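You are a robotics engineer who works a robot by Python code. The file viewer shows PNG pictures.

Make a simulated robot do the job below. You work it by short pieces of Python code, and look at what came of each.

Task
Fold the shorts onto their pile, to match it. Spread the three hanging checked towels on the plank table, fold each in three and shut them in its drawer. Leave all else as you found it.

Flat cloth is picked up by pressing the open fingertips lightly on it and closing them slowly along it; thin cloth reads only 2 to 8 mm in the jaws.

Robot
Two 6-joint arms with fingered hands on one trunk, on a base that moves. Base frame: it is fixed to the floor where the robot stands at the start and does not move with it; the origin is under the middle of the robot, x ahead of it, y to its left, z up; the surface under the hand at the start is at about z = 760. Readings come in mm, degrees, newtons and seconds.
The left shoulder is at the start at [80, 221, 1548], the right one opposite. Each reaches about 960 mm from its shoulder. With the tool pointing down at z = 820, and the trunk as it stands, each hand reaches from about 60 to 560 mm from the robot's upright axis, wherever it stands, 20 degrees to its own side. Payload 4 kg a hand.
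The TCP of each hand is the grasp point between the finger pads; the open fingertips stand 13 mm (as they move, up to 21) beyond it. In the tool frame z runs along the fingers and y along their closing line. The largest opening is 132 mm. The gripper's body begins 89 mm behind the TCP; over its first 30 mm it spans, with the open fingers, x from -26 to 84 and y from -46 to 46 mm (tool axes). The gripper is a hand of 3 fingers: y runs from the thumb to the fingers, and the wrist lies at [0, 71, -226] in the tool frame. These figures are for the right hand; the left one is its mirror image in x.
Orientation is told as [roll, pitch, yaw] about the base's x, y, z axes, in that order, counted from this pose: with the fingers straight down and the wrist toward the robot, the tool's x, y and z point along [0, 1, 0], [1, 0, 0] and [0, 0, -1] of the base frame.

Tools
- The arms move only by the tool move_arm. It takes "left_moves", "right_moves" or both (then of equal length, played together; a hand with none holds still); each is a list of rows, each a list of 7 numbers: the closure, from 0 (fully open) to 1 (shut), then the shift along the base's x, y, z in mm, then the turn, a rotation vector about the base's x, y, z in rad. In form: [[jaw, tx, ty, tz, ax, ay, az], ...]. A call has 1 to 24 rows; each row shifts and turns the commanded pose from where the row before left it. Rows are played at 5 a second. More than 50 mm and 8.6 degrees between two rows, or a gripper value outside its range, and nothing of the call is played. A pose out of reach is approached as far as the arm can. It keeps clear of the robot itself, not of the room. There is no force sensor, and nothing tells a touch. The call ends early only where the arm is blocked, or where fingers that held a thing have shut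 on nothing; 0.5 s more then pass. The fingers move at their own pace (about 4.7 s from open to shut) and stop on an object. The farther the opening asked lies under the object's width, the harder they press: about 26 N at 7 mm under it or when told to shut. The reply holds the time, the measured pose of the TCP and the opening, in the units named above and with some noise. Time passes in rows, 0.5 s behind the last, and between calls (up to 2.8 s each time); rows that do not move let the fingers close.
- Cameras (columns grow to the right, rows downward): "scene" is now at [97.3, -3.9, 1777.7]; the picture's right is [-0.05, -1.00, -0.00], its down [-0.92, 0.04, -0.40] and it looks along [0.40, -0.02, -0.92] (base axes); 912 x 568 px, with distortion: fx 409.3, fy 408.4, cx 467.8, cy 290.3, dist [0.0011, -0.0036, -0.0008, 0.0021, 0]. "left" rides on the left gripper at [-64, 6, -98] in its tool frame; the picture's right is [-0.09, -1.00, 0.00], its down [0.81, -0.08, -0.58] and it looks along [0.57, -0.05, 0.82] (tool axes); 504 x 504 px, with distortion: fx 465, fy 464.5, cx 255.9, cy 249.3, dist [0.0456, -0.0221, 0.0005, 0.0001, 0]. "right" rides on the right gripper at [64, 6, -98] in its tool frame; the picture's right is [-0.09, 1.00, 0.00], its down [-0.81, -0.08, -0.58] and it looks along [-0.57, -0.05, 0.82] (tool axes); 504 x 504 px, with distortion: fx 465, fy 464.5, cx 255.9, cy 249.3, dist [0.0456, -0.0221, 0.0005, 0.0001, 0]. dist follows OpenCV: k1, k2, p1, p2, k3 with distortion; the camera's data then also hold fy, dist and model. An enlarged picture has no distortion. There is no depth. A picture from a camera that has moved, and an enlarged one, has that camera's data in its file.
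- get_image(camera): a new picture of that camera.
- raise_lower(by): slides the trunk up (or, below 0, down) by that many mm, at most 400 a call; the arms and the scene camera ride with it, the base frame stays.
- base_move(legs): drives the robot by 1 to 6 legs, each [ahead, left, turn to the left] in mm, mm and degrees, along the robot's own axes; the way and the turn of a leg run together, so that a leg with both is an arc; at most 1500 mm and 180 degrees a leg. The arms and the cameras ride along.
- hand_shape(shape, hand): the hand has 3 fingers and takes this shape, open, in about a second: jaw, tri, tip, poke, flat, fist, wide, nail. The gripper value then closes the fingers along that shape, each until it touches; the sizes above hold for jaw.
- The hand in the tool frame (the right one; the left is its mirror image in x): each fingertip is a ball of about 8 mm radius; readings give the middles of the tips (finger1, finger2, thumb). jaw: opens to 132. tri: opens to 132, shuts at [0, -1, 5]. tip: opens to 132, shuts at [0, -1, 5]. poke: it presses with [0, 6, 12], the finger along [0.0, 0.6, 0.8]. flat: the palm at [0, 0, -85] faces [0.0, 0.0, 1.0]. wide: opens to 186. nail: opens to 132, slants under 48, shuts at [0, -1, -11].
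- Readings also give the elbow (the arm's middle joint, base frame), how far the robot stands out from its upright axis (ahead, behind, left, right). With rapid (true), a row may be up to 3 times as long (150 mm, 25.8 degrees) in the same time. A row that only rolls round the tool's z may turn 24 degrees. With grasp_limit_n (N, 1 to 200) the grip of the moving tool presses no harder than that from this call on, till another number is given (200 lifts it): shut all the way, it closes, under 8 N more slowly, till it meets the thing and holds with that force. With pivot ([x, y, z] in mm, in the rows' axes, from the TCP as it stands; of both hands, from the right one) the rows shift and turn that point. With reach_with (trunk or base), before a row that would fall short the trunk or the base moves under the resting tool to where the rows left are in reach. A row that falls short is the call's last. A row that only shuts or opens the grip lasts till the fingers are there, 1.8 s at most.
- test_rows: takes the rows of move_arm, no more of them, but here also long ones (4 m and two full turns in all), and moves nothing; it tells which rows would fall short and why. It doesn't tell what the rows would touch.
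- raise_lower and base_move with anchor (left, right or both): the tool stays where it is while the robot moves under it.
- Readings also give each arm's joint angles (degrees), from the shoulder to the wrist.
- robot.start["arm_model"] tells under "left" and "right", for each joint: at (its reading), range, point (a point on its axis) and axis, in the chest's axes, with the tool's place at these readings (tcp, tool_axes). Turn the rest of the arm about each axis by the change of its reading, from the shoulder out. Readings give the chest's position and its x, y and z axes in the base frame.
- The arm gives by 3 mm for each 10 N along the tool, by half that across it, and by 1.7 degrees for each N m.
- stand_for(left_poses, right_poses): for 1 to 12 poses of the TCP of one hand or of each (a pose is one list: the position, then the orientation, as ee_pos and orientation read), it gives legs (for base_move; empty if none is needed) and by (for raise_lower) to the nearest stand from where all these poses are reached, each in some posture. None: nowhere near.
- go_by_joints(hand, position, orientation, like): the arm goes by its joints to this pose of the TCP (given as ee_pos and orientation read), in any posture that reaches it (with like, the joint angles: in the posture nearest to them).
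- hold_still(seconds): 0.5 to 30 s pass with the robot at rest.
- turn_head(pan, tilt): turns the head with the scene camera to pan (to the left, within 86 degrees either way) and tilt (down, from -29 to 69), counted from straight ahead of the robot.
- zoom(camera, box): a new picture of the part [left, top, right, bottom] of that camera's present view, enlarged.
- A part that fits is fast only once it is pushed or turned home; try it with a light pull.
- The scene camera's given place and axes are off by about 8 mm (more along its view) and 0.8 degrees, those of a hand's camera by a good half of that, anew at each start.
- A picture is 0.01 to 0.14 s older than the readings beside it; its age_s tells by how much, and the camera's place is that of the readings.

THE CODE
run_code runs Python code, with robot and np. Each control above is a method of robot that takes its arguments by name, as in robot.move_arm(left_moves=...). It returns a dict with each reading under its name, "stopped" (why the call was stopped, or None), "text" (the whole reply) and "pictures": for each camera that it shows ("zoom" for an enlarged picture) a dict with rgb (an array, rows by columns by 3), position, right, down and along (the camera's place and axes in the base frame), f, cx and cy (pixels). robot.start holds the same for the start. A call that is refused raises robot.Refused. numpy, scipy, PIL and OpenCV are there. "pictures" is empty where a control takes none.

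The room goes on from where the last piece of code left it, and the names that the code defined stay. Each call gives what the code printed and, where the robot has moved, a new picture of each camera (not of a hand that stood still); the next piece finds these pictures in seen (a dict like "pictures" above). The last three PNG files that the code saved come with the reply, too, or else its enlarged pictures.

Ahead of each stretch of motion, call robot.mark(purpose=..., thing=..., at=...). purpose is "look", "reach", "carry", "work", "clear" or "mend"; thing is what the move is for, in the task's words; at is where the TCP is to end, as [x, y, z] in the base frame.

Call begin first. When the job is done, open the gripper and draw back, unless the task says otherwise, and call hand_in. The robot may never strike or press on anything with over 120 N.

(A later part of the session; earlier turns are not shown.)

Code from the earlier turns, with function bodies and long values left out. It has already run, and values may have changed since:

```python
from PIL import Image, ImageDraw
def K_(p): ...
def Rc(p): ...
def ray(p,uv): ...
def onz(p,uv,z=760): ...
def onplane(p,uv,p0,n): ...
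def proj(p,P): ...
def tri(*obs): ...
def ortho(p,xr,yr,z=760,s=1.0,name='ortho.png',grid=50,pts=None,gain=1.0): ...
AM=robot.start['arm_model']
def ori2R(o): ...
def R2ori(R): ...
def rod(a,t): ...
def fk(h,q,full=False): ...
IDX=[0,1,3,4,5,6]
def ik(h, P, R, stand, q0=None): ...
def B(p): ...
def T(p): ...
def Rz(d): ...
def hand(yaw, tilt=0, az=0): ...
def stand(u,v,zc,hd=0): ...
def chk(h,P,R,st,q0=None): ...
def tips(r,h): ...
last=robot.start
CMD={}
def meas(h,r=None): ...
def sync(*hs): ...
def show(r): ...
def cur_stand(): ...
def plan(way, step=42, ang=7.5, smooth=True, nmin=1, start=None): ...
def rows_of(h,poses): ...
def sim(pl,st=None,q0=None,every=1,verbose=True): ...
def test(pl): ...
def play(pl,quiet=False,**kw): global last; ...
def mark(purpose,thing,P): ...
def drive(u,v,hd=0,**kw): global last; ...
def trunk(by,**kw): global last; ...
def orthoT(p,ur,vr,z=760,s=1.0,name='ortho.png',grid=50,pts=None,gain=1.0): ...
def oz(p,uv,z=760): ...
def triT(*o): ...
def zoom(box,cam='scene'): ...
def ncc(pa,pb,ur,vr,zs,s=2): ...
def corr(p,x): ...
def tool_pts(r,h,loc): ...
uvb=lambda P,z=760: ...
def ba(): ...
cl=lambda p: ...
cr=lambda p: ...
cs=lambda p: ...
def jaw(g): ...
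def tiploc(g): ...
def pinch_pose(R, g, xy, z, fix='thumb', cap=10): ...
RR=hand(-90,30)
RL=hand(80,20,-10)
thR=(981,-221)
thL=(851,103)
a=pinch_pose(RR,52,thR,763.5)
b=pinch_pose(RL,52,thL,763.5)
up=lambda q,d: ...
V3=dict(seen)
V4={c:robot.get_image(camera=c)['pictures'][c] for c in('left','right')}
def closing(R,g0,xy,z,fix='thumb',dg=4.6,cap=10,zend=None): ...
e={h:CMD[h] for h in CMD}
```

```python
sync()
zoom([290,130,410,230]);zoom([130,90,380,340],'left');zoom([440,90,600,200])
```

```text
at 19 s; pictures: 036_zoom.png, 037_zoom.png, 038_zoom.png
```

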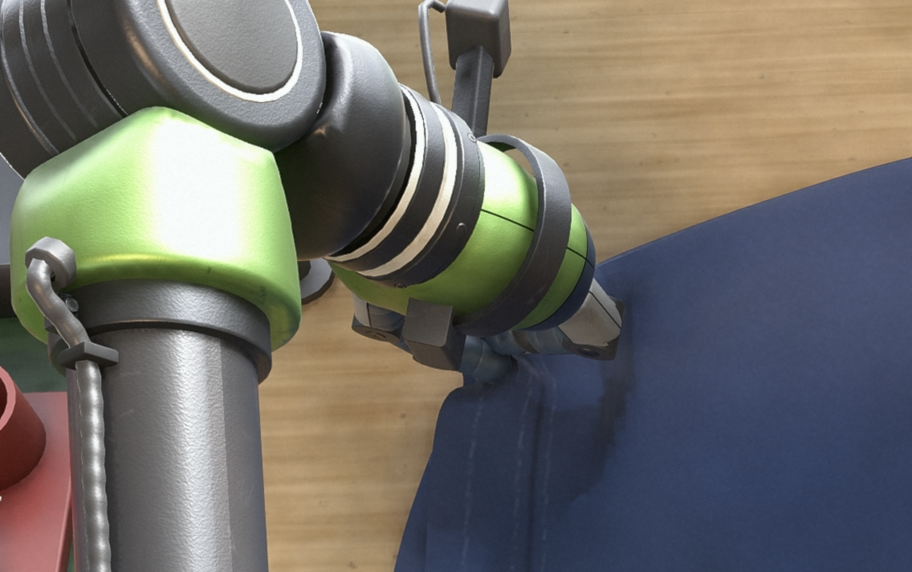

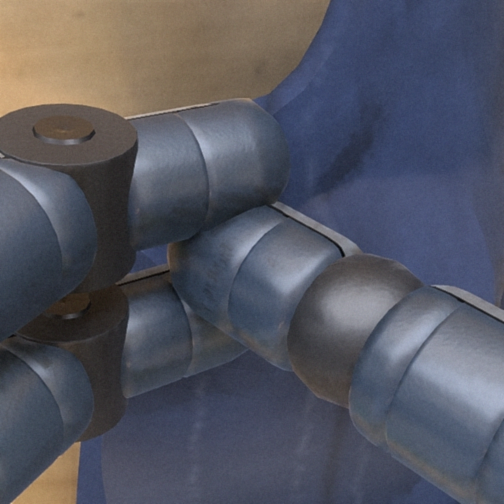

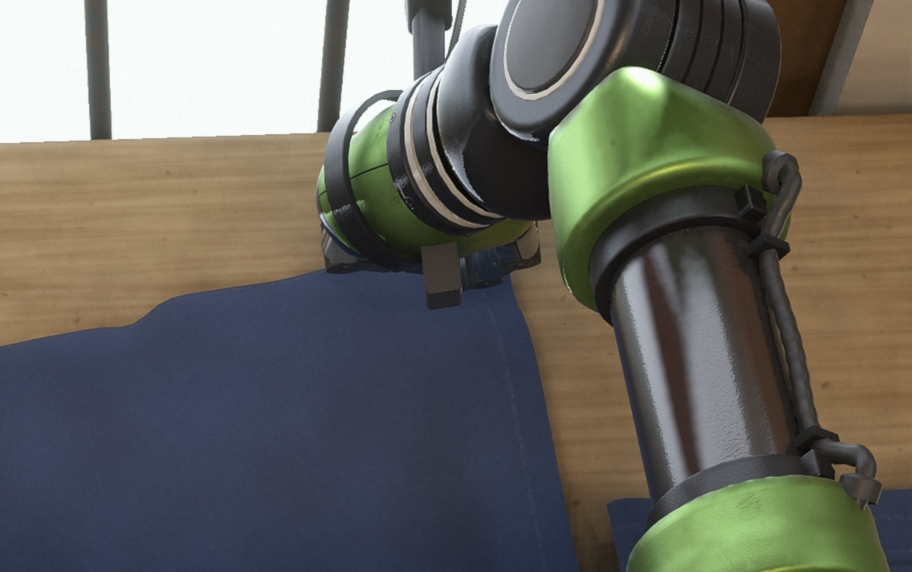

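```python
p=cr(robot.get_image(camera='right')['pictures']['right'])
print('corner',oz(p,(341,105),767),'seam',oz(p,(150,128),767),oz(p,(0,153),765),'hem',oz(p,(390,480),766))
def tiploc(g): 
    y=g/2+8.4; return np.array([[12,y-.6,5.2],[-12,y-.6,5.2],[0,-y-.6,3.8]])
def pinch_pose(R,g,xy,z,fix='thumb',cap=18,bias=0.):
    # lower finger level with the thumb (thumb lower by bias); z = the balls' undersides
    L=tiploc(g); w=L@R.T; lo=int(np.argmin(w[:2,2])); d=w[lo]-w[2]
    y=R[:,1].copy(); y[2]=0; y/=np.linalg.norm(y); ax=np.cross([0,0,1],y)
    a=np.clip(np.arctan2(d[2]-bias,abs(d@y)),-np.radians(cap),np.radians(cap))
    R2=rod(ax,a)@R; w=L@R2.T
    ref={'thumb':w[2],'fingers':w[:2].mean(0),'mid':(w[2]+w[:2].mean(0))/2}[fix]
    zz=(w[lo,2]+w[2,2])/2
    return np.array([xy[0]-ref[0],xy[1]-ref[1],z+8-zz]),R2,jaw(g)
RR=hand(-90,28); thR=(972,-201)
for g in(60,40,20,4):
    q=pinch_pose(RR,g,thR,760,bias=1); print(g,q[0],(q[0]+tiploc(g)@q[1].T).ravel(),*[np.round(x) for x in chk('right',q[0],q[1],cur_stand(),last['right_joint angles'])])
```

```text
corner [ 997.4 -280.8  767. ] seam [ 993.2 -216.   767. ] [ 988.  -168.9  765. ] hem [ 860.6 -290.9  766. ]
60 [ 970.2 -239.5  774.8] [ 983.3 -277.   779.7  962.1 -278.1  768.5  972.  -201.   767.5] [ -2.  43.   0.  39.  39. -62.  68.] 0.0 [ 528. -300. 1064.] [ 861. -288.  980.]
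40 [ 970.2 -229.3  774.8] [ 983.3 -256.7  779.7  962.1 -258.2  768.5  972.  -201.   767.5] [ -4.  43.   0.  39.  37. -61.  69.] 0.0 [ 528. -292. 1065.] [ 861. -271.  982.]
20 [ 970.2 -218.9  774.8] [ 983.3 -236.1  779.5  962.1 -238.4  768.5  972.  -201.   767.5] [ -6.  44.   0.  39.  31. -59.  72.] 0.0 [ 529. -280. 1067.] [ 861. -245.  984.]
4 [ 970.2 -210.4  774.6] [ 983.3 -219.4  778.7  962.1 -222.9  767.9  972.  -201.   768.1] [ -9.  45.   0.  37.  24. -58.  76.] 0.0 [ 532. -265. 1073.] [ 861. -215.  986.]
at 19 s; pictures: none, as the robot has not moved
```

```python
thR=(973,-195)
a=pinch_pose(RR,60,thR,760,bias=1)
mark('mend','shorts',a[0])
pl=plan({'right':[up(a,16)]},nmin=9)
pl2=plan({'right':[a]},step=7,start={'right':pl['right'][-1]})
pl['right']=[(p,r,jaw(min(60,7*(i+1)))) for i,(p,r,j) in enumerate(pl['right'])]+[pl['right'][-1]]*2+pl2['right']
play(pl)
```

```text
t 22.8 stopped None | stand [168.1 -89.4] -0.0 chest 1311.7
  left P [834.7 121.1 804.3] err [-0.6 -0.1  0.1] rot 0.0 gap 1.9 q [  4.  22.   0.  82.  34. -94.  73.]
     tips [[-11.3, 3.1, 1.6], [12.5, 3.5, 3.2], [0.1, 1.3, -1.8]] z [807.2 797.7 806.2]
  right P [ 971.9 -233.   778.4] err [0.6 0.5 3.6] rot 0.3 gap 59.3 q [ -3.  43.   0.  41.  39. -62.  69.]
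     tips [[11.4, 36.7, 5.7], [-12.1, 37.8, 5.5], [-0.1, -38.9, 4.3]] z [782.3 771.6 770.8]
at 23 s; pictures: scene, right
```

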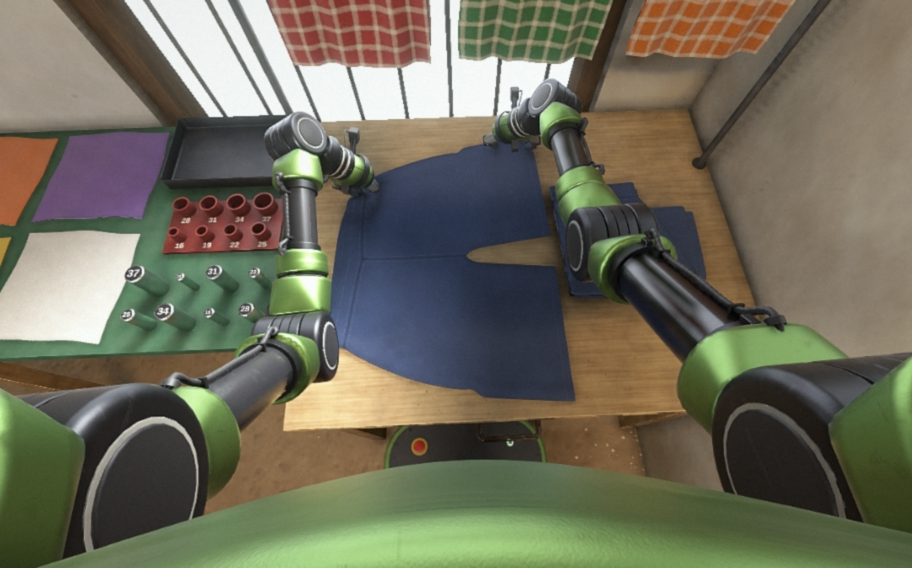

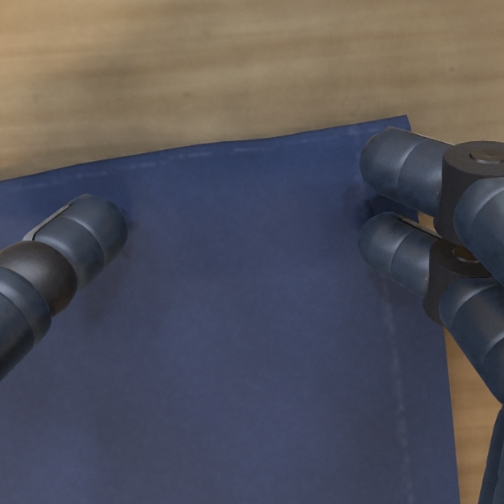

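```python
def closing(R,g0,xy,z,fix='thumb',dg=4.6,cap=18,bias=0.,g1=4,zend=None):
    gs=list(np.linspace(g0,g1,int(np.ceil((g0-g1)/dg))+1))[1:]
    zs=np.linspace(z,z if zend is None else zend,len(gs))
    out=[pinch_pose(R,g,xy,zz,fix,cap,bias) for g,zz in zip(gs,zs)]
    if g1<=4: e=out[-1]; out+= [(e[0],e[1],1.0)]
    return out
play({'right':closing(RR,60,thR,760,bias=1,g1=24)})
```

```text
t 24.9 stopped None | stand [168.1 -89.4] -0.0 chest 1311.6
  left P [835.3 121.4 804.3] err [0.  0.2 0.1] rot 0.0 gap 1.9 q [  4.  22.   0.  82.  34. -94.  73.]
     tips [[-11.3, 3.1, 1.6], [12.5, 3.5, 3.2], [0.1, 1.3, -1.8]] z [807.2 797.7 806.2]
  right P [ 971.2 -214.8  776. ] err [0.  0.2 1.2] rot 0.2 gap 16.9 q [ -6.  43.   0.  41.  32. -60.  73.]
     tips [[12.0, 11.5, 2.4], [-11.8, 13.1, 2.7], [-0.1, -10.4, 0.7]] z [781.6 770.7 773.4]
at 25 s; pictures: scene, right
```

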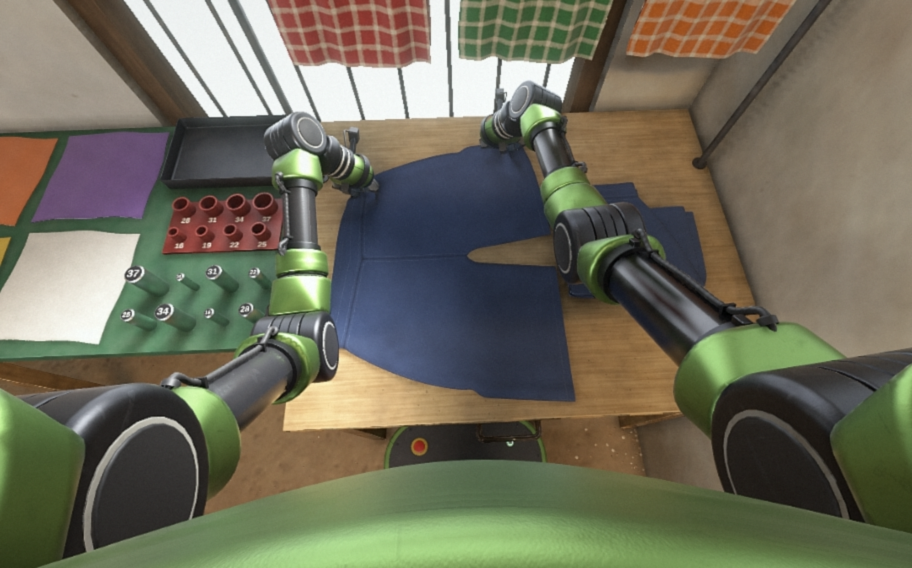

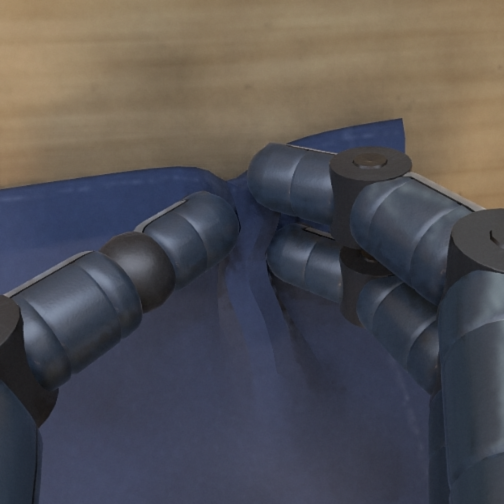

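```python
c=closing(RR,17,(973,-198.5),758,bias=1,cap=14)
play({'right':c})
e=CMD['right']
mark('work','shorts',(955,-220,808))
play(plan({'right':[(e[0]+[-16,-12,36],e[1],1)]},step=12))
```

```text
t 26.8 stopped None | stand [168.1 -89.4] -0.0 chest 1311.6
  left P [835.1 121.4 804.3] err [-0.2  0.1  0.1] rot 0.0 gap 1.9 q [  4.  22.   0.  82.  34. -94.  73.]
     tips [[-11.3, 3.1, 1.6], [12.5, 3.5, 3.2], [0.1, 1.3, -1.8]] z [807.2 797.7 806.2]
  right P [ 971.2 -208.6  775.6] err [ 0.  -0.3  2.9] rot 0.2 gap 8.6 q [ -8.  44.   0.  39.  28. -59.  75.]
     tips [[12.0, 7.0, 2.6], [-11.6, 10.5, 3.0], [0.0, -3.7, -0.8]] z [780.6 770.3 775.4]
t 28.1 stopped None | stand [168.1 -89.4] -0.0 chest 1311.6
  left P [835.2 121.4 804.2] err [-0.1  0.2  0. ] rot 0.0 gap 1.9 q [  4.  22.   0.  82.  34. -94.  73.]
     tips [[-11.3, 3.1, 1.6], [12.5, 3.5, 3.2], [0.1, 1.3, -1.8]] z [807.1 797.6 806.1]
  right P [ 954.1 -220.2  808.9] err [-1.2  0.2  0.2] rot 0.2 gap 8.4 q [ -7.  38.   0.  56.  26. -69.  80.]
     tips [[12.0, 7.0, 2.6], [-11.9, 9.1, 2.8], [0.0, -4.0, -0.7]] z [813.8 803.3 808.5]
at 28 s; pictures: scene, right
```

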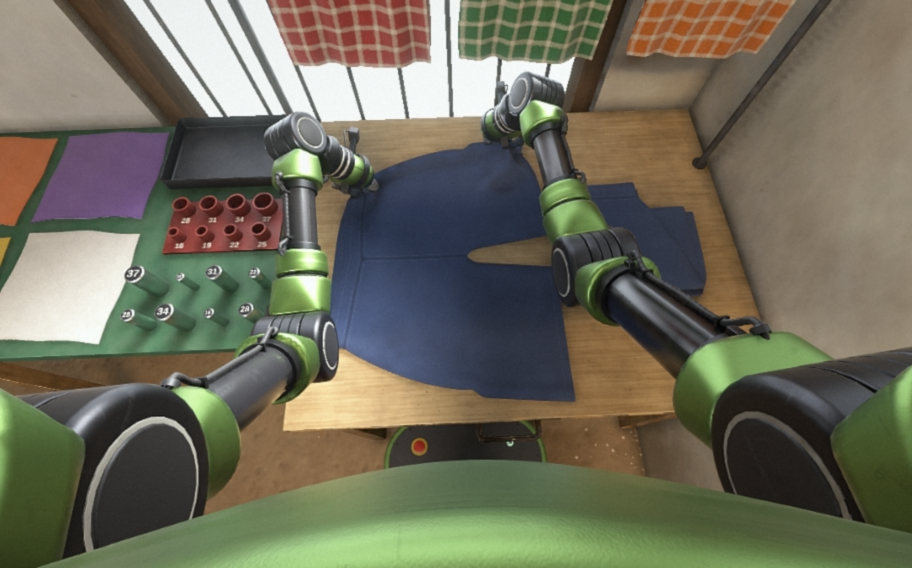

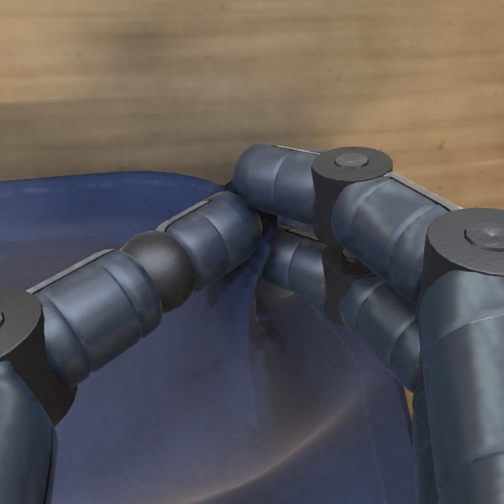

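```python
A1={'right':[((880,-222,880),hand(-65,42,5),1),((790,-222,965),hand(-35,55,15),1)],
    'left':[((800,135,845),hand(60,36,-12),1),((750,146,890),hand(35,50,-18),1)]}
pA=plan(A1); res=sim(pA,every=3)
s1={h:pA[h][-1] for h in pA}
for su,zc in[(168,1548),(168,1450),(40,1311),(60,1450)]:
    du=su-168; print('stand',su,zc)
    s2={h:(s1[h][0]+[du,0,0],s1[h][1],1) for h in s1}
    A2={'right':[((640 if du==0 else 590,-222,990),hand(0,55,25),1),((490,-222,900),hand(25,52,40),1),((392,-222,795),hand(40,50,48),1)],
        'left':[((655 if du==0 else 595,146,895),hand(5,50,-25),1),((565,146,850),hand(-20,50,-38),1),((506,146,792),hand(-35,50,-45),1)]}
    pB=plan(A2,start=s2)
    sim(pB,stand(su,-89,zc),{h:res[h][0] for h in res},every=4)
```

```text
right 0 [ 935. -221.  828.] q [ -6.  32.  67.  30. -74.  74.] e 0 jump 11 elb [ 475. -288. 1015.] wr [ 817. -255. 1032.]
right 3 [ 873. -222.  886.] q [ -1.  20.  92.  39. -90.  57.] e 0 jump 7 elb [ 411. -306.  974.] wr [ 742. -299. 1069.]
right 6 [ 811. -222.  945.] q [  -0.   13.  111.   37. -102.   43.] e 0 jump 6 elb [ 366. -310.  955.] wr [ 670. -310. 1116.]
right 7 [ 790. -222.  965.] q [   1.   11.  117.   37. -107.   37.] e 0 jump 6 elb [ 354. -311.  952.] wr [ 647. -314. 1132.]
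left 0 [826. 125. 816.] q [  6.  20.  87.  36. -97.  67.] e 0 jump 6 elb [406. 149. 971.] wr [ 743.  183. 1031.]
left 3 [797. 136. 849.] q [  12.   14.   97.   44. -104.   47.] e 0 jump 6 elb [367. 158. 956.] wr [ 693.  227. 1043.]
left 6 [762. 144. 880.] q [  15.    8.  108.   42. -111.   29.] e 0 jump 6 elb [330. 155. 946.] wr [ 643.  241. 1062.]
left 7 [750. 146. 890.] q [  17.    6.  112.   42. -112.   22.] e 0 jump 7 elb [319. 154. 943.] wr [ 626.  246. 1068.]
stand 168 1548
right 0 [ 755. -222.  979.] q [  1.  -1.  94.  33. -80.  10.] e 0 jump 27 elb [ 274. -310. 1173.] wr [ 617. -314. 1149.]
right 4 [ 615. -222.  986.] q [  1. -20. 114.  21. -86. -12.] e 0 jump 6 elb [ 151. -308. 1183.] wr [ 495. -313. 1169.]
right 8 [ 475. -222.  888.] q [  5. -34. 107.  16. -72. -42.] e 0 jump 7 elb [  67. -292. 1216.] wr [ 382. -322. 1081.]
right 11 [ 392. -222.  795.] q [ 11. -36.  91.  14. -55. -62.] e 0 jump 7 elb [  59. -272. 1223.] wr [ 311. -322.  994.]
left 0 [728. 146. 893.] q [ 17.   2.  77.  35. -83.  -8.] e 0 jump 34 elb [ 293.  147. 1175.] wr [ 607.  244. 1074.]
left 4 [640. 146. 893.] q [ 20. -10.  91.  22. -86. -29.] e 0 jump 6 elb [ 220.  123. 1172.] wr [ 533.  238. 1086.]
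left 8 [556. 146. 844.] q [ 27. -16.  89.  15. -79. -58.] e 0 jump 7 elb [ 184.  101. 1177.] wr [ 465.  245. 1040.]
left 11 [506. 146. 792.] q [ 33. -18.  81.  12. -68. -76.] e 0 jump 6 elb [ 180.   90. 1179.] wr [421. 246. 990.]
stand 168 1450
right 0 [ 755. -222.  979.] q [  1.  -0. 109.  33. -94.  19.] e 0 jump 18 elb [ 281. -310. 1075.] wr [ 617. -314. 1149.]
right 4 [ 615. -222.  986.] q [   1.  -19.  129.   22. -102.   -6.] e 0 jump 7 elb [ 162. -308. 1083.] wr [ 495. -313. 1169.]
right 8 [ 475. -222.  888.] q [  5. -38. 126.  15. -86. -38.] e 0 jump 7 elb [  43. -290. 1132.] wr [ 382. -322. 1081.]
right 11 [ 392. -222.  795.] q [ 11. -45. 113.  12. -68. -58.] e 0 jump 7 elb [  13. -263. 1156.] wr [ 311. -322.  994.]
left 0 [728. 146. 893.] q [ 17.  -0.  96.  35. -97.   2.] e 0 jump 20 elb [ 279.  143. 1075.] wr [ 607.  244. 1074.]
left 4 [640. 146. 893.] q [  20.  -11.  109.   22. -101.  -23.] e 0 jump 7 elb [ 210.  120. 1075.] wr [ 533.  238. 1086.]
left 8 [556. 146. 844.] q [ 27. -20. 109.  15. -94. -54.] e 0 jump 7 elb [ 161.   90. 1085.] wr [ 465.  245. 1040.]
left 11 [506. 146. 792.] q [ 33. -24. 103.  11. -83. -73.] e 0 jump 6 elb [ 145.   68. 1092.] wr [421. 246. 990.]
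stand 40 1311
right 0 [ 652. -222.  978.] q [   1.   12.  119.   36. -112.   33.] e 0 jump 5 elb [ 230. -311.  952.] wr [ 514. -314. 1148.]
right 1 [ 638. -222.  985.] q [   1.   11.  122.   34. -115.   27.] e 3 jump 6 elb [ 225. -310.  951.] wr [ 502. -314. 1155.]
right 2 [ 622. -222.  989.] q [   0.    8.  125.   31. -115.   20.] e 13 jump 7 elb [ 207. -310.  946.] wr [ 482. -312. 1152.]
right 3 [ 604. -222.  990.] q [   0.    5.  128.   28. -115.   13.] e 20 jump 7 elb [ 186. -309.  941.] wr [ 461. -310. 1148.]
right 4 [ 583. -222.  989.] q [   0.    1.  132.   25. -115.    6.] e 26 jump 7 elb [ 165. -309.  938.] wr [ 440. -310. 1144.]
right 5 [ 557. -222.  970.] q [   1.   -3.  133.   24. -115.   -3.] e 26 jump 8 elb [ 136. -309.  935.] wr [ 420. -314. 1129.]
right 6 [ 526. -222.  939.] q [   2.   -8.  134.   21. -115.  -12.] e 20 jump 9 elb [ 105. -309.  935.] wr [ 402. -318. 1108.]
right 7 [ 496. -222.  906.] q [   2.  -12.  134.   19. -115.  -21.] e 11 jump 9 elb [  79. -308.  936.] wr [ 388. -321. 1088.]
right 8 [ 469. -222.  879.] q [   3.  -15.  134.   17. -115.  -27.] e 1 jump 6 elb [  58. -306.  939.] wr [ 375. -322. 1072.]
right 11 [ 392. -222.  795.] q [  4. -29. 130.  11. -99. -44.] e 0 jump 6 elb [ -32. -299.  965.] wr [ 311. -322.  994.]
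left 0 [617. 146. 893.] q [  16.    6.  112.   39. -115.   17.] e 0 jump 5 elb [192. 154. 943.] wr [ 497.  245. 1073.]
left 1 [612. 146. 894.] q [  16.    5.  114.   36. -115.   11.] e 5 jump 6 elb [186. 152. 941.] wr [ 491.  241. 1074.]
left 2 [606. 146. 895.] q [  16.    4.  115.   33. -115.    5.] e 10 jump 6 elb [179. 150. 940.] wr [ 484.  237. 1074.]
left 3 [600. 146. 895.] q [  16.    3.  116.   29. -115.   -1.] e 13 jump 6 elb [173. 148. 939.] wr [ 478.  233. 1073.]
left 4 [593. 146. 894.] q [  16.    2.  117.   26. -115.   -8.] e 16 jump 7 elb [167. 146. 938.] wr [ 472.  232. 1073.]
left 5 [585. 146. 885.] q [  16.    1.  117.   24. -115.  -16.] e 15 jump 8 elb [163. 146. 937.] wr [ 469.  235. 1065.]
left 6 [577. 146. 870.] q [  17.    1.  115.   21. -115.  -25.] e 12 jump 8 elb [160. 145. 937.] wr [ 469.  239. 1055.]
left 7 [567. 146. 853.] q [  17.    1.  114.   18. -115.  -33.] e 6 jump 8 elb [157. 145. 937.] wr [ 469.  243. 1044.]
left 8 [556. 146. 839.] q [  18.   -0.  113.   17. -115.  -39.] e 0 jump 6 elb [151. 143. 936.] wr [ 465.  245. 1036.]
left 11 [506. 146. 792.] q [  21.   -8.  114.   13. -107.  -55.] e 0 jump 5 elb [103. 127. 935.] wr [421. 246. 990.]
stand 60 1450
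right 0 [ 664. -222.  979.] q [  1.   2. 106.  33. -93.  19.] e 0 jump 18 elb [ 190. -310. 1077.] wr [ 526. -314. 1149.]
right 4 [ 570. -222.  983.] q [   1.   -8.  120.   21. -103.   -7.] e 0 jump 8 elb [ 120. -309. 1074.] wr [ 452. -314. 1167.]
right 8 [ 448. -222.  857.] q [  3. -24. 114.  14. -87. -39.] e 0 jump 6 elb [  17. -302. 1093.] wr [ 358. -323. 1052.]
right 10 [ 392. -222.  795.] q [  4. -29. 107.  12. -76. -49.] e 0 jump 6 elb [ -14. -298. 1105.] wr [ 311. -322.  994.]
left 0 [630. 146. 893.] q [ 17.   1.  95.  35. -97.   2.] e 0 jump 20 elb [ 181.  146. 1076.] wr [ 510.  244. 1074.]
left 4 [588. 146. 891.] q [  17.   -3.  101.   22. -100.  -22.] e 0 jump 7 elb [ 154.  138. 1074.] wr [ 483.  238. 1084.]
left 8 [544. 146. 827.] q [ 20.  -6.  94.  14. -91. -50.] e 0 jump 5 elb [ 134.  131. 1073.] wr [ 455.  245. 1024.]
left 10 [506. 146. 792.] q [ 22. -10.  92.  12. -84. -61.] e 0 jump 6 elb [ 111.  122. 1074.] wr [421. 246. 990.]
at 28 s; pictures: none, as the robot has not moved
```

```python
mark('work','shorts',(790,-222,965))
play(pA)
trunk(236,anchor='both')
```

```text
t 30.3 stopped None | stand [168.1 -89.4] -0.0 chest 1311.6
  left P [749.8 146.2 889.8] err [-0.2  0.2 -0.2] rot 0.1 gap 1.5 q [  17.    6.    0.  112.   42. -112.   22.]
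     tips [[-11.3, 3.1, 1.6], [12.0, 3.5, 1.3], [-0.2, 0.5, -1.1]] z [897.1 883.2 890.9]
  right P [ 789.7 -222.1  965.2] err [-0.3 -0.1  0.2] rot 0.3 gap 7.8 q [   0.   11.    0.  117.   37. -107.   38.]
     tips [[12.2, 6.3, 2.7], [-11.9, 9.1, 2.8], [0.0, -4.0, -0.7]] z [974.6 960.9 963.5]
t 34.3 stopped None | stand [168.1 -89.4] -0.0 chest 1546.8
  left P [750.3 146.3 889.4] err [0. 0. 0.] rot 0.0 gap 1.5 q [ 17.   5.   0.  73.  39. -81.  -3.]
     tips [[-11.3, 3.1, 1.6], [12.0, 3.5, 1.3], [-0.2, 0.5, -1.1]] z [896.7 882.8 890.5]
  right P [ 789.7 -221.8  965.2] err [0. 0. 0.] rot 0.0 gap 7.8 q [  0.   3.   0.  86.  37. -75.  15.]
     tips [[12.2, 6.3, 2.7], [-11.9, 9.1, 2.8], [0.0, -4.0, -0.7]] z [974.6 960.9 963.5]
at 34 s; pictures: scene, right, left
```

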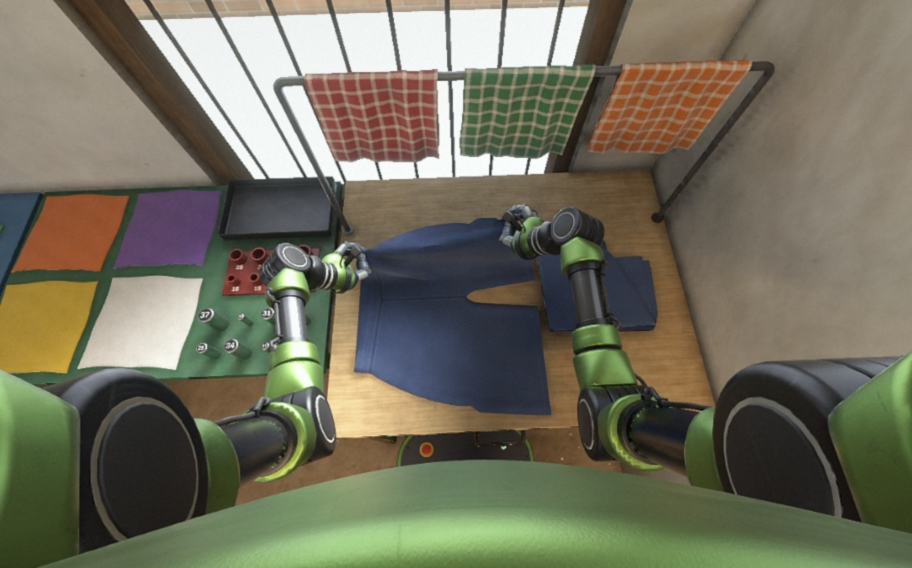

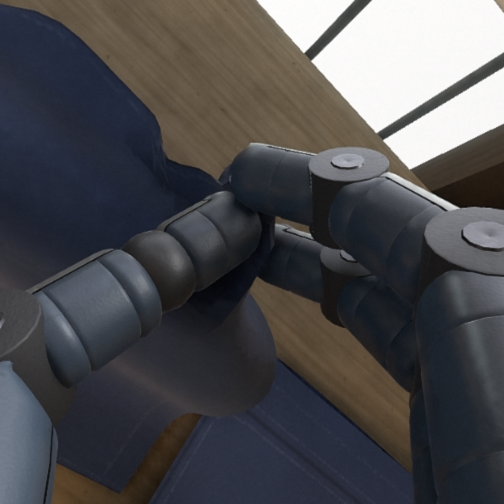

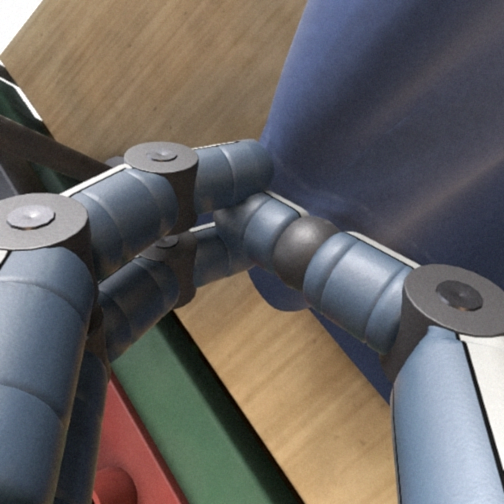

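```python
A2={'right':[((650,-224,1005),hand(0,58,25),1),((500,-226,925),hand(25,58,40),1),((425,-228,850),hand(38,56,46),1)],
    'left':[((660,148,905),hand(5,55,-25),1),((570,148,860),hand(-20,56,-38),1),((527,148,820),hand(-33,55,-44),1)]}
pB=plan(A2,step=36); sim(pB,every=20)
mark('work','shorts',(425,-228,850))
play(pB)
zoom([330,220,630,450])
```

```text
right 0 [ 757. -222.  983.] q [  1.  -2.  94.  33. -80.  11.] e 0 jump 8 elb [ 273. -310. 1171.] wr [ 616. -314. 1152.]
right 11 [ 425. -228.  850.] q [ 20. -38. 100.  19. -62. -70.] e 0 jump 9 elb [  59. -240. 1226.] wr [ 326. -340. 1034.]
left 0 [728. 147. 897.] q [ 18.   1.  78.  35. -83.  -8.] e 0 jump 6 elb [ 290.  146. 1173.] wr [ 604.  246. 1076.]
left 11 [527. 148. 820.] q [ 35. -17.  84.  17. -71. -78.] e 0 jump 6 elb [ 184.   89. 1177.] wr [ 429.  260. 1006.]
t 37.1 stopped None | stand [168.1 -89.4] -0.0 chest 1546.9
  left P [538.8 147.5 835.7] err [11.8 -0.5 15.7] rot 4.0 gap 1.1 q [ 33. -17.   0.  86.  18. -75. -72.]
     tips [[-11.3, 3.1, 1.6], [12.1, 1.9, 2.2], [-0.2, 0.5, -1.1]] z [839.5 833.6 836.8]
  right P [ 458.4 -226.6  889.2] err [33.4  1.4 39.2] rot 5.4 gap 7.6 q [ 14. -37.   0. 107.  20. -68. -57.]
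     tips [[12.2, 6.3, 2.7], [-11.9, 9.1, 2.8], [0.0, -4.0, -0.7]] z [894.9 893.2 886.3]
time: 37.1
left_ee_pos: [517.4, 210.7, 835.7]
left_orientation: [-18.8, -53.3, -12.2]
left_finger_gap: 1.1
left_shape: jaw
left_fingertips: [[-11.3, 3.1, 1.6], [12.1, 1.9, 2.2], [-0.2, 0.5, -1.1]]
left_joint angles: [33.3, -16.9, 0.0, 86.1, 18.5, -74.6, -72.1]
left_elbow: [173.0, 111.0, 1177.0]
right_ee_pos: [482.2, -170.3, 889.2]
right_orientation: [16.6, -55.2, 30.1]
right_finger_gap: 7.6
right_shape: jaw
right_fingertips: [[12.2, 6.3, 2.7], [-11.9, 9.1, 2.8], [0.0, -4.0, -0.7]]
right_joint angles: [14.3, -36.7, 0.0, 106.7, 20.0, -68.0, -57.1]
right_elbow: [90.0, -256.0, 1224.0]
right hand out of reach, approached as far as the arm can: row 11 (row 11: the arm would meet the robot's body; short by 15.0 mm and 2.0 degrees)
left joints allow a turn about the tool's z of: [70.0, -270.0]
right joints allow a turn about the tool's z of: [0.0, -80.0]
trunk travel left (down, up): [-800.0, 40.0]
robot x, y, heading: [177.6, -68.7, 6.8]
stands out: [400.0, 290.0, 410.0, 310.0]
chest position: [176.2, -70.6, 1546.9]
chest axes: [[0.9927, 0.1209, -0.0004], [-0.1209, 0.9927, -0.0002], [0.0004, 0.0002, 1.0]]
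head pan, tilt: [-2.7, 66.5]
Traceback (most recent call last):
  File "code25", line 6, in <module>
    play(pB)
    ~~~~^^^^
  File "code5", line 75, in play
    show(r); print(r['text']); raise RuntimeError('move fell short')
                               ^^^^^^^^^^^^^^^^^^^^^^^^^^^^^^^^^^^^^
RuntimeError: move fell short
at 37 s; pictures: scene, right, left
```

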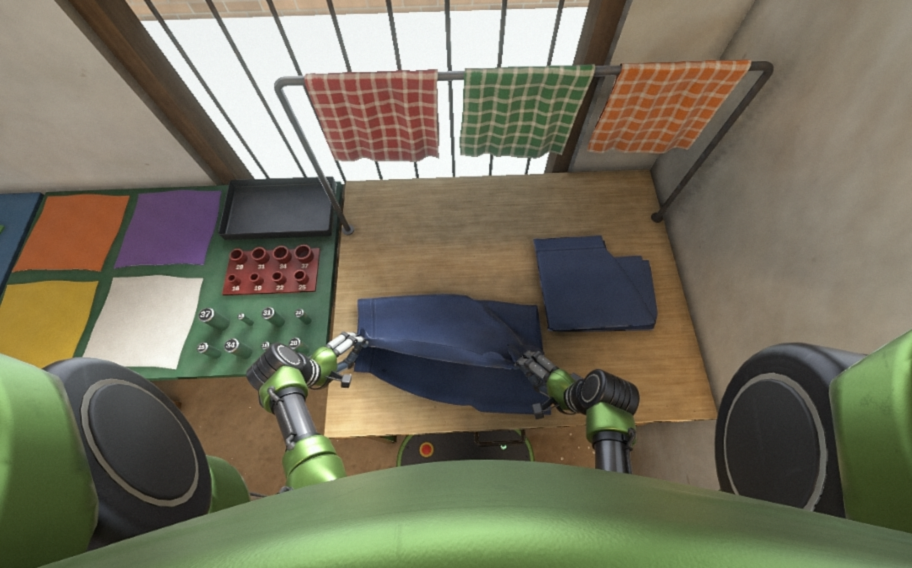

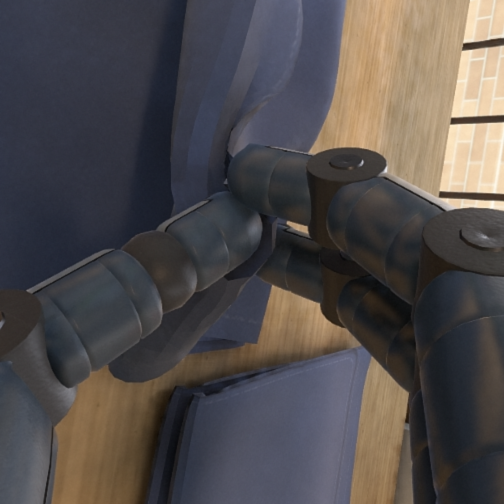

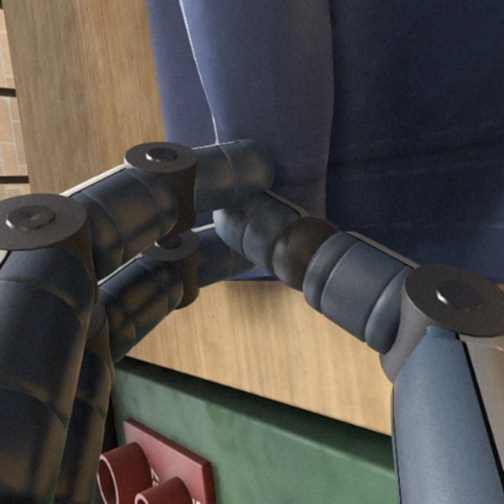

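```python
sync()
Zc=cs(zoom([330,265,590,430]))
zoom([470,300,580,410])
orthoT(Zc,(330,760),(-380,260),z=770,s=1.5,name='o1.png',gain=1.5)
Image.fromarray(np.clip(Zc['rgb']*1.7,0,255).astype(np.uint8)).save('o2.png')
Image.fromarray(np.clip(zoom([470,300,580,410])['rgb']*1.9,0,255).astype(np.uint8)).save('o3.png')
```

```text
at 37 s; pictures: o1.png, o2.png, o3.png
```

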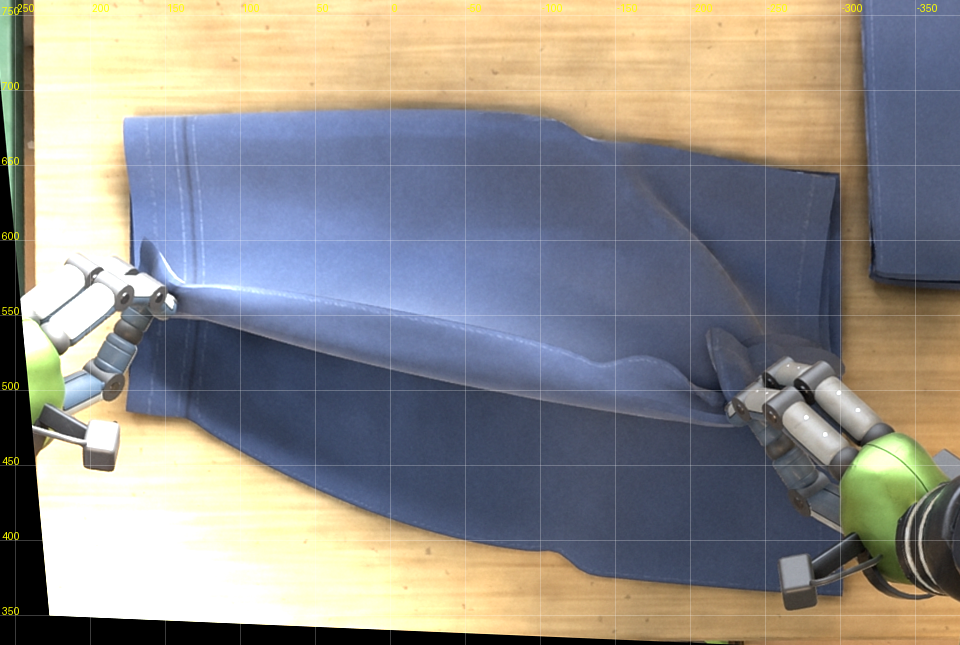

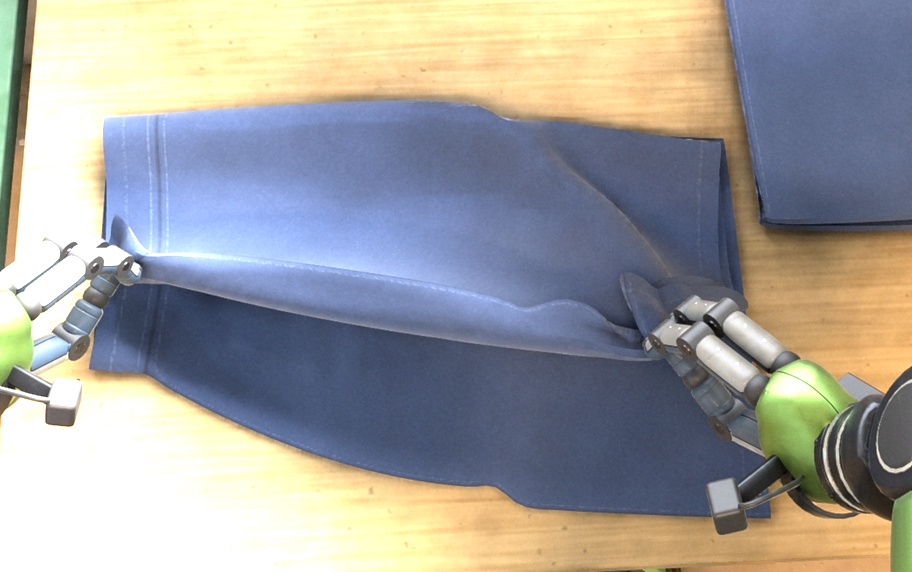

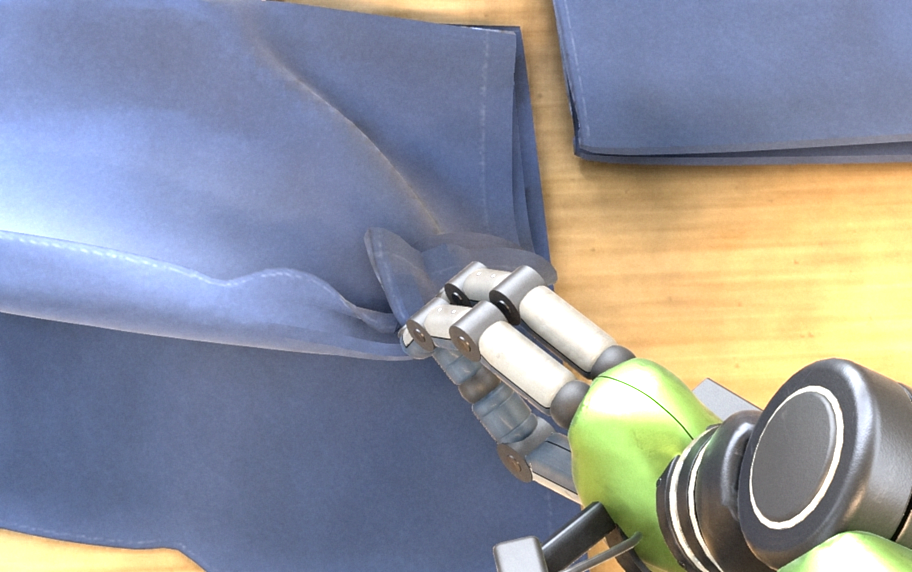

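```python
def best(h,P,R,st,n=12,seed=0):
    rs=np.random.RandomState(seed); rg=np.array(AM[h]['range']); out=[]
    for i in range(n):
        q0=np.array(last[h+'_joint angles'],float); 
        if i: q0[4]=rs.uniform(-120,120); q0[6]=rs.uniform(-160,160); q0[5]=rs.uniform(-110,60)
        q,e,el,wr=chk(h,P,R,st,q0)
        if e<1 and not any(np.abs(q-o[0]).max()<3 for o in out): out.append((q,el,wr))
    return out
for st in[stand(60,-89,1547),stand(60,0,1547),stand(100,-20,1480)]:
    print(st)
    for h,P,R in[('right',(392,-230,795),hand(30,70,35)),('left',(506,150,792),hand(-25,70,-35)),
                 ('right',(505,140,780),hand(-90,0)),('left',(662,140,780),hand(90,0)),('left',(662,140,780),hand(-90,0)),('left',(662,140,780),hand(90,8))]:
        print(' ',h,P,[(np.round(o[0][IDX]).tolist(),np.round(o[1]).tolist()) for o in best(h,P,R,st,6)])
st=stand(60,-330,1547)
for h,P,R in[('left',(780,-330,1260),hand(180,0)),('left',(780,-330,1260),hand(180,30)),('left',(575,-330,1070),hand(180,0)),('left',(820,-330,830),hand(180,10)),
             ('left',(780,-330,1260),hand(0,70)),('left',(820,-330,830),hand(0,45)),('right',(780,-490,1260),hand(0,70)),('right',(575,-490,1070),hand(0,50)),('right',(820,-490,830),hand(0,45))]:
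    print(' ',h,P,[(np.round(o[0][IDX]).tolist(),np.round(o[1]).tolist()) for o in best(h,P,R,st,8)])
```

```text
(np.float64(70.18677814400294), np.float64(-81.20847353425941), 6.85, 1547)
  right (392, -230, 795) [([18.0, -25.0, 74.0, 42.0, -40.0, -80.0], [17.0, -271.0, 1192.0]), ([18.0, -25.0, 74.0, -138.0, 40.0, 100.0], [17.0, -271.0, 1192.0])]
  left (506, 150, 792) [([32.0, -5.0, 58.0, 39.0, -54.0, -85.0], [143.0, 136.0, 1170.0]), ([32.0, -5.0, 58.0, -141.0, 54.0, 95.0], [143.0, 136.0, 1170.0])]
  right (505, 140, 780) []
  left (662, 140, 780) []
  left (662, 140, 780) []
  left (662, 140, 780) []
(np.float64(59.571708184303084), np.float64(7.1562269391235), 6.85, 1547)
  right (392, -230, 795) [([50.0, -19.0, 71.0, 36.0, -58.0, -104.0], [82.0, -154.0, 1180.0]), ([50.0, -19.0, 71.0, -144.0, 58.0, 76.0], [82.0, -154.0, 1180.0])]
  left (506, 150, 792) [([12.0, -10.0, 63.0, 40.0, -44.0, -69.0], [111.0, 216.0, 1171.0]), ([12.0, -10.0, 63.0, -140.0, 44.0, 111.0], [111.0, 216.0, 1171.0])]
  right (505, 140, 780) [([-39.0, 28.0, 26.0, 52.0, -40.0, 91.0], [301.0, -89.0, 1235.0])]
  left (662, 140, 780) []
  left (662, 140, 780) []
  left (662, 140, 780) []
(np.float64(101.67158928687965), np.float64(-7.930191162895197), 6.85, 1480)
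  right (392, -230, 795) [([59.0, -31.0, 92.0, 32.0, -70.0, -105.0], [94.0, -102.0, 1139.0])]
  left (506, 150, 792) [([21.0, -21.0, 86.0, 35.0, -57.0, -67.0], [83.0, 166.0, 1117.0]), ([21.0, -21.0, 86.0, -145.0, 57.0, 113.0], [83.0, 166.0, 1117.0])]
  right (505, 140, 780) [([-44.0, 14.0, 62.0, 36.0, -52.0, 117.0], [269.0, -152.0, 1126.0])]
  left (662, 140, 780) [([1.0, 20.0, 52.0, 41.0, -78.0, 78.0], [343.0, 205.0, 1142.0])]
  left (662, 140, 780) [([-15.0, 24.0, 46.0, -39.0, -85.0, -66.0], [359.0, 152.0, 1155.0]), ([-15.0, 24.0, 46.0, 141.0, 85.0, 114.0], [359.0, 152.0, 1155.0])]
  left (662, 140, 780) [([1.0, 14.0, 61.0, 42.0, -74.0, 74.0], [306.0, 205.0, 1126.0])]
  left (780, -330, 1260) [([-21.0, 48.0, 75.0, -13.0, -86.0, -163.0], [421.0, -219.0, 1327.0])]
  left (780, -330, 1260) [([-25.0, 30.0, 97.0, -27.0, -62.0, -157.0], [336.0, -203.0, 1242.0])]
  left (575, -330, 1070) [([-31.0, 10.0, 106.0, -20.0, -80.0, -152.0], [223.0, -160.0, 1184.0]), ([-31.0, 10.0, 106.0, 160.0, 80.0, 28.0], [223.0, -160.0, 1184.0])]
  left (820, -330, 830) []
  left (780, -330, 1260) [([-26.0, 27.0, 99.0, -13.0, -99.0, 21.0], [321.0, -198.0, 1231.0])]
  left (820, -330, 830) []
  right (780, -490, 1260) [([-8.0, 21.0, 109.0, -4.0, -100.0, 6.0], [306.0, -527.0, 1212.0])]
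  right (575, -490, 1070) [([-11.0, -8.0, 121.0, -2.0, -103.0, 11.0], [121.0, -553.0, 1171.0])]
  right (820, -490, 830) []
at 37 s; pictures: none, as the robot has not moved
```

```python
mark('work','shorts',(392,-230,795))
drive(58,-89,anchor='both')
A3={'right':[((415,-229,840),hand(22,66,28),1),((392,-230,800),hand(18,70,24),1)],
    'left':[((517,149,815),hand(-22,64,-32),1),((504,150,795),hand(-20,70,-28),1)]}
pC=plan(A3,step=22); sim(pC,every=20); test(pC)
```

```text
t 40.4 stopped None | stand [ 57.8 -91.7] 0.2 chest 1546.9
  left P [540.4 147.7 835.2] err [0. 0. 0.] rot 0.0 gap 1.1 q [ 23.  -2.   0.  73.  19. -73. -62.]
     tips [[-11.3, 3.1, 1.6], [12.1, 1.9, 2.2], [-0.2, 0.5, -1.1]] z [839.  833.1 836.3]
  right P [ 459.8 -227.2  888.6] err [0. 0. 0.] rot 0.0 gap 7.6 q [  8. -21.   0.  98.  19. -73. -48.]
     tips [[12.2, 6.3, 2.7], [-11.9, 9.1, 2.8], [0.0, -4.0, -0.7]] z [894.3 892.6 885.7]
right 0 [ 446. -228.  876.] q [  7. -25.  97.  20. -64. -47.] e 0 jump 8 elb [  14. -297. 1191.] wr [ 326. -334. 1051.]
right 5 [ 392. -230.  800.] q [  0. -28.  77.  37. -26. -51.] e 0 jump 6 elb [ -10. -312. 1199.] wr [ 220. -312.  943.]
left 0 [533. 148. 830.] q [ 24.  -4.  73.  21. -69. -63.] e 0 jump 4 elb [ 142.  134. 1170.] wr [ 420.  258. 1009.]
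left 5 [504. 150. 795.] q [ 30.  -8.  62.  39. -49. -78.] e 0 jump 5 elb [ 120.  121. 1171.] wr [339. 248. 938.]
every row is in reach
left fingertips at the last pose, as now bent (base frame): [[481.0, 197.0, 799.0], [488.0, 220.0, 795.0], [482.0, 209.0, 796.0]]
right fingertips at the last pose, as now bent (base frame): [[415.0, -170.0, 806.0], [427.0, -190.0, 806.0], [414.0, -182.0, 796.0]]
at 40 s; pictures: scene
```

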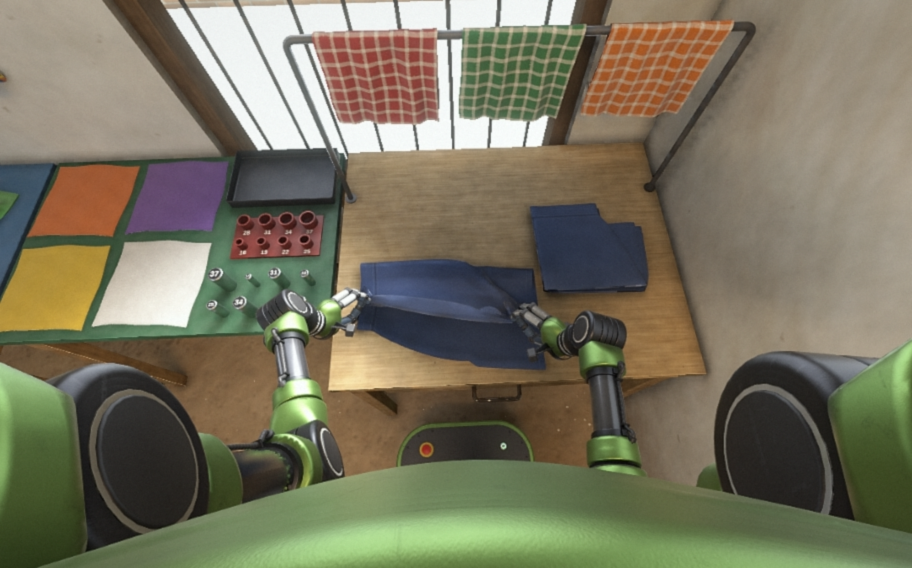

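```python
def in_tool(p,r,h,uv,x):
    R=ori2R(r[h+'_orientation']); P=np.array(r[h+'_ee_pos'])
    X=onplane(p,uv,P+R[:,0]*x,R[:,0]); return R.T@(X-P)
pl_=cl(robot.get_image(camera='left')['pictures']['left'])
print('thumb knuckle',in_tool(pl_,last,'left',(459,296),-10),'ball',in_tool(pl_,last,'left',(312,250),0),'f dip',in_tool(pl_,last,'left',(160,154),-21),'f pip',in_tool(pl_,last,'left',(30,216),-21))
def spheres(h,g=0):
    s=1 if h=='right' else -1; k=g/132
    L=[((0,-3-g/2,1),8.5),((0,-22-g*.4,-12),10),((0,-43-g*.25,-32),13),((0,-30,-89),18),((0,0,-115),44),((s*64,6,-98),21),((0,71,-226),48)]
    for x in(12,-12): L+=[((x,4+g/2,2),8.5),((x,24+g*.4,-11),11),((x,43+g*.25,-34),13),((x,30,-89),16)]
    return np.array([l[0] for l in L],float),np.array([l[1] for l in L],float)
def low(h,P,R,g=0):
    c,r=spheres(h,g); w=np.array(P,float)+c@R.T; i=np.argmin(w[:,2]-r); return i,np.round(w[i]),round(w[i,2]-r[i],1)
for h in pC: print(h,low(h,*pC[h][-1][:2]))
```

```text
thumb knuckle [-10.  -38.3 -42.1] ball [  0.  -14.9 -16.3] f dip [-21.   21.4 -14.6] f pip [-21.   37.7 -42.7]
right (np.int64(2), array([ 349., -244.,  771.]), np.float64(757.8))
left (np.int64(2), array([462., 166., 766.]), np.float64(752.9))
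at 41 s; pictures: none, as the robot has not moved
```

```python
def spheres(h,g=0):
    s=1 if h=='right' else -1
    L=[((0,-3-g/2,1),8.5),((0,-16-g*.45,-16),10),((0,-38-g*.25,-42),13),((0,-30,-89),18),((0,0,-115),44),((s*64,6,-98),21),((0,71,-226),48)]
    for x in(12,-12): L+=[((x,4+g/2,2),8.5),((x,21+g*.4,-15),11),((x,38+g*.25,-43),13),((x,30,-89),16)]
    return np.array([l[0] for l in L],float),np.array([l[1] for l in L],float)
A3={'right':[((420,-229,850),hand(22,66,28),1),((390,-230,815),hand(18,70,24),1)],
    'left':[((521,149,824),hand(-22,64,-32),1),((506,150,813),hand(-20,70,-28),1)]}
pC=plan(A3,step=22)
for h in pC: print(h,low(h,*pC[h][-1][:2],g=20))
play(pC)
def view(box,ur,vr,z=770,s=1.5,gain=1.4,both=True,pts=None):
    Z=cs(zoom(box)); orthoT(Z,ur,vr,z=z,s=s,name='o1.png',gain=gain,pts=pts)
    if both: Image.fromarray(np.clip(Z['rgb']*gain,0,255).astype(np.uint8)).save('o2.png')
    return Z
Zc=view([330,240,590,400],(330,760),(-380,260))
```

```text
right (np.int64(2), array([ 339., -248.,  789.]), np.float64(776.2))
left (np.int64(2), array([455., 170., 787.]), np.float64(774.4))
t 42.3 stopped None | stand [ 57.7 -91.6] 0.2 chest 1546.9
  left P [504.2 149.4 812.7] err [-1.8 -0.6 -0.3] rot 0.2 gap 1.1 q [ 29. -10.   0.  68.  37. -51. -75.]
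     tips [[-11.3, 3.1, 1.6], [12.7, 1.1, 3.5], [-0.2, 0.5, -1.1]] z [816.5 810.9 813.6]
  right P [ 389.  -229.1  815. ] err [-1.   0.9  0. ] rot 0.3 gap 7.6 q [  1. -30.   0.  81.  35. -29. -49.]
     tips [[12.2, 6.3, 2.7], [-11.9, 9.1, 2.8], [0.0, -4.0, -0.7]] z [821.2 821.3 811.5]
at 42 s; pictures: scene, right, left, o1.png, o2.png
```

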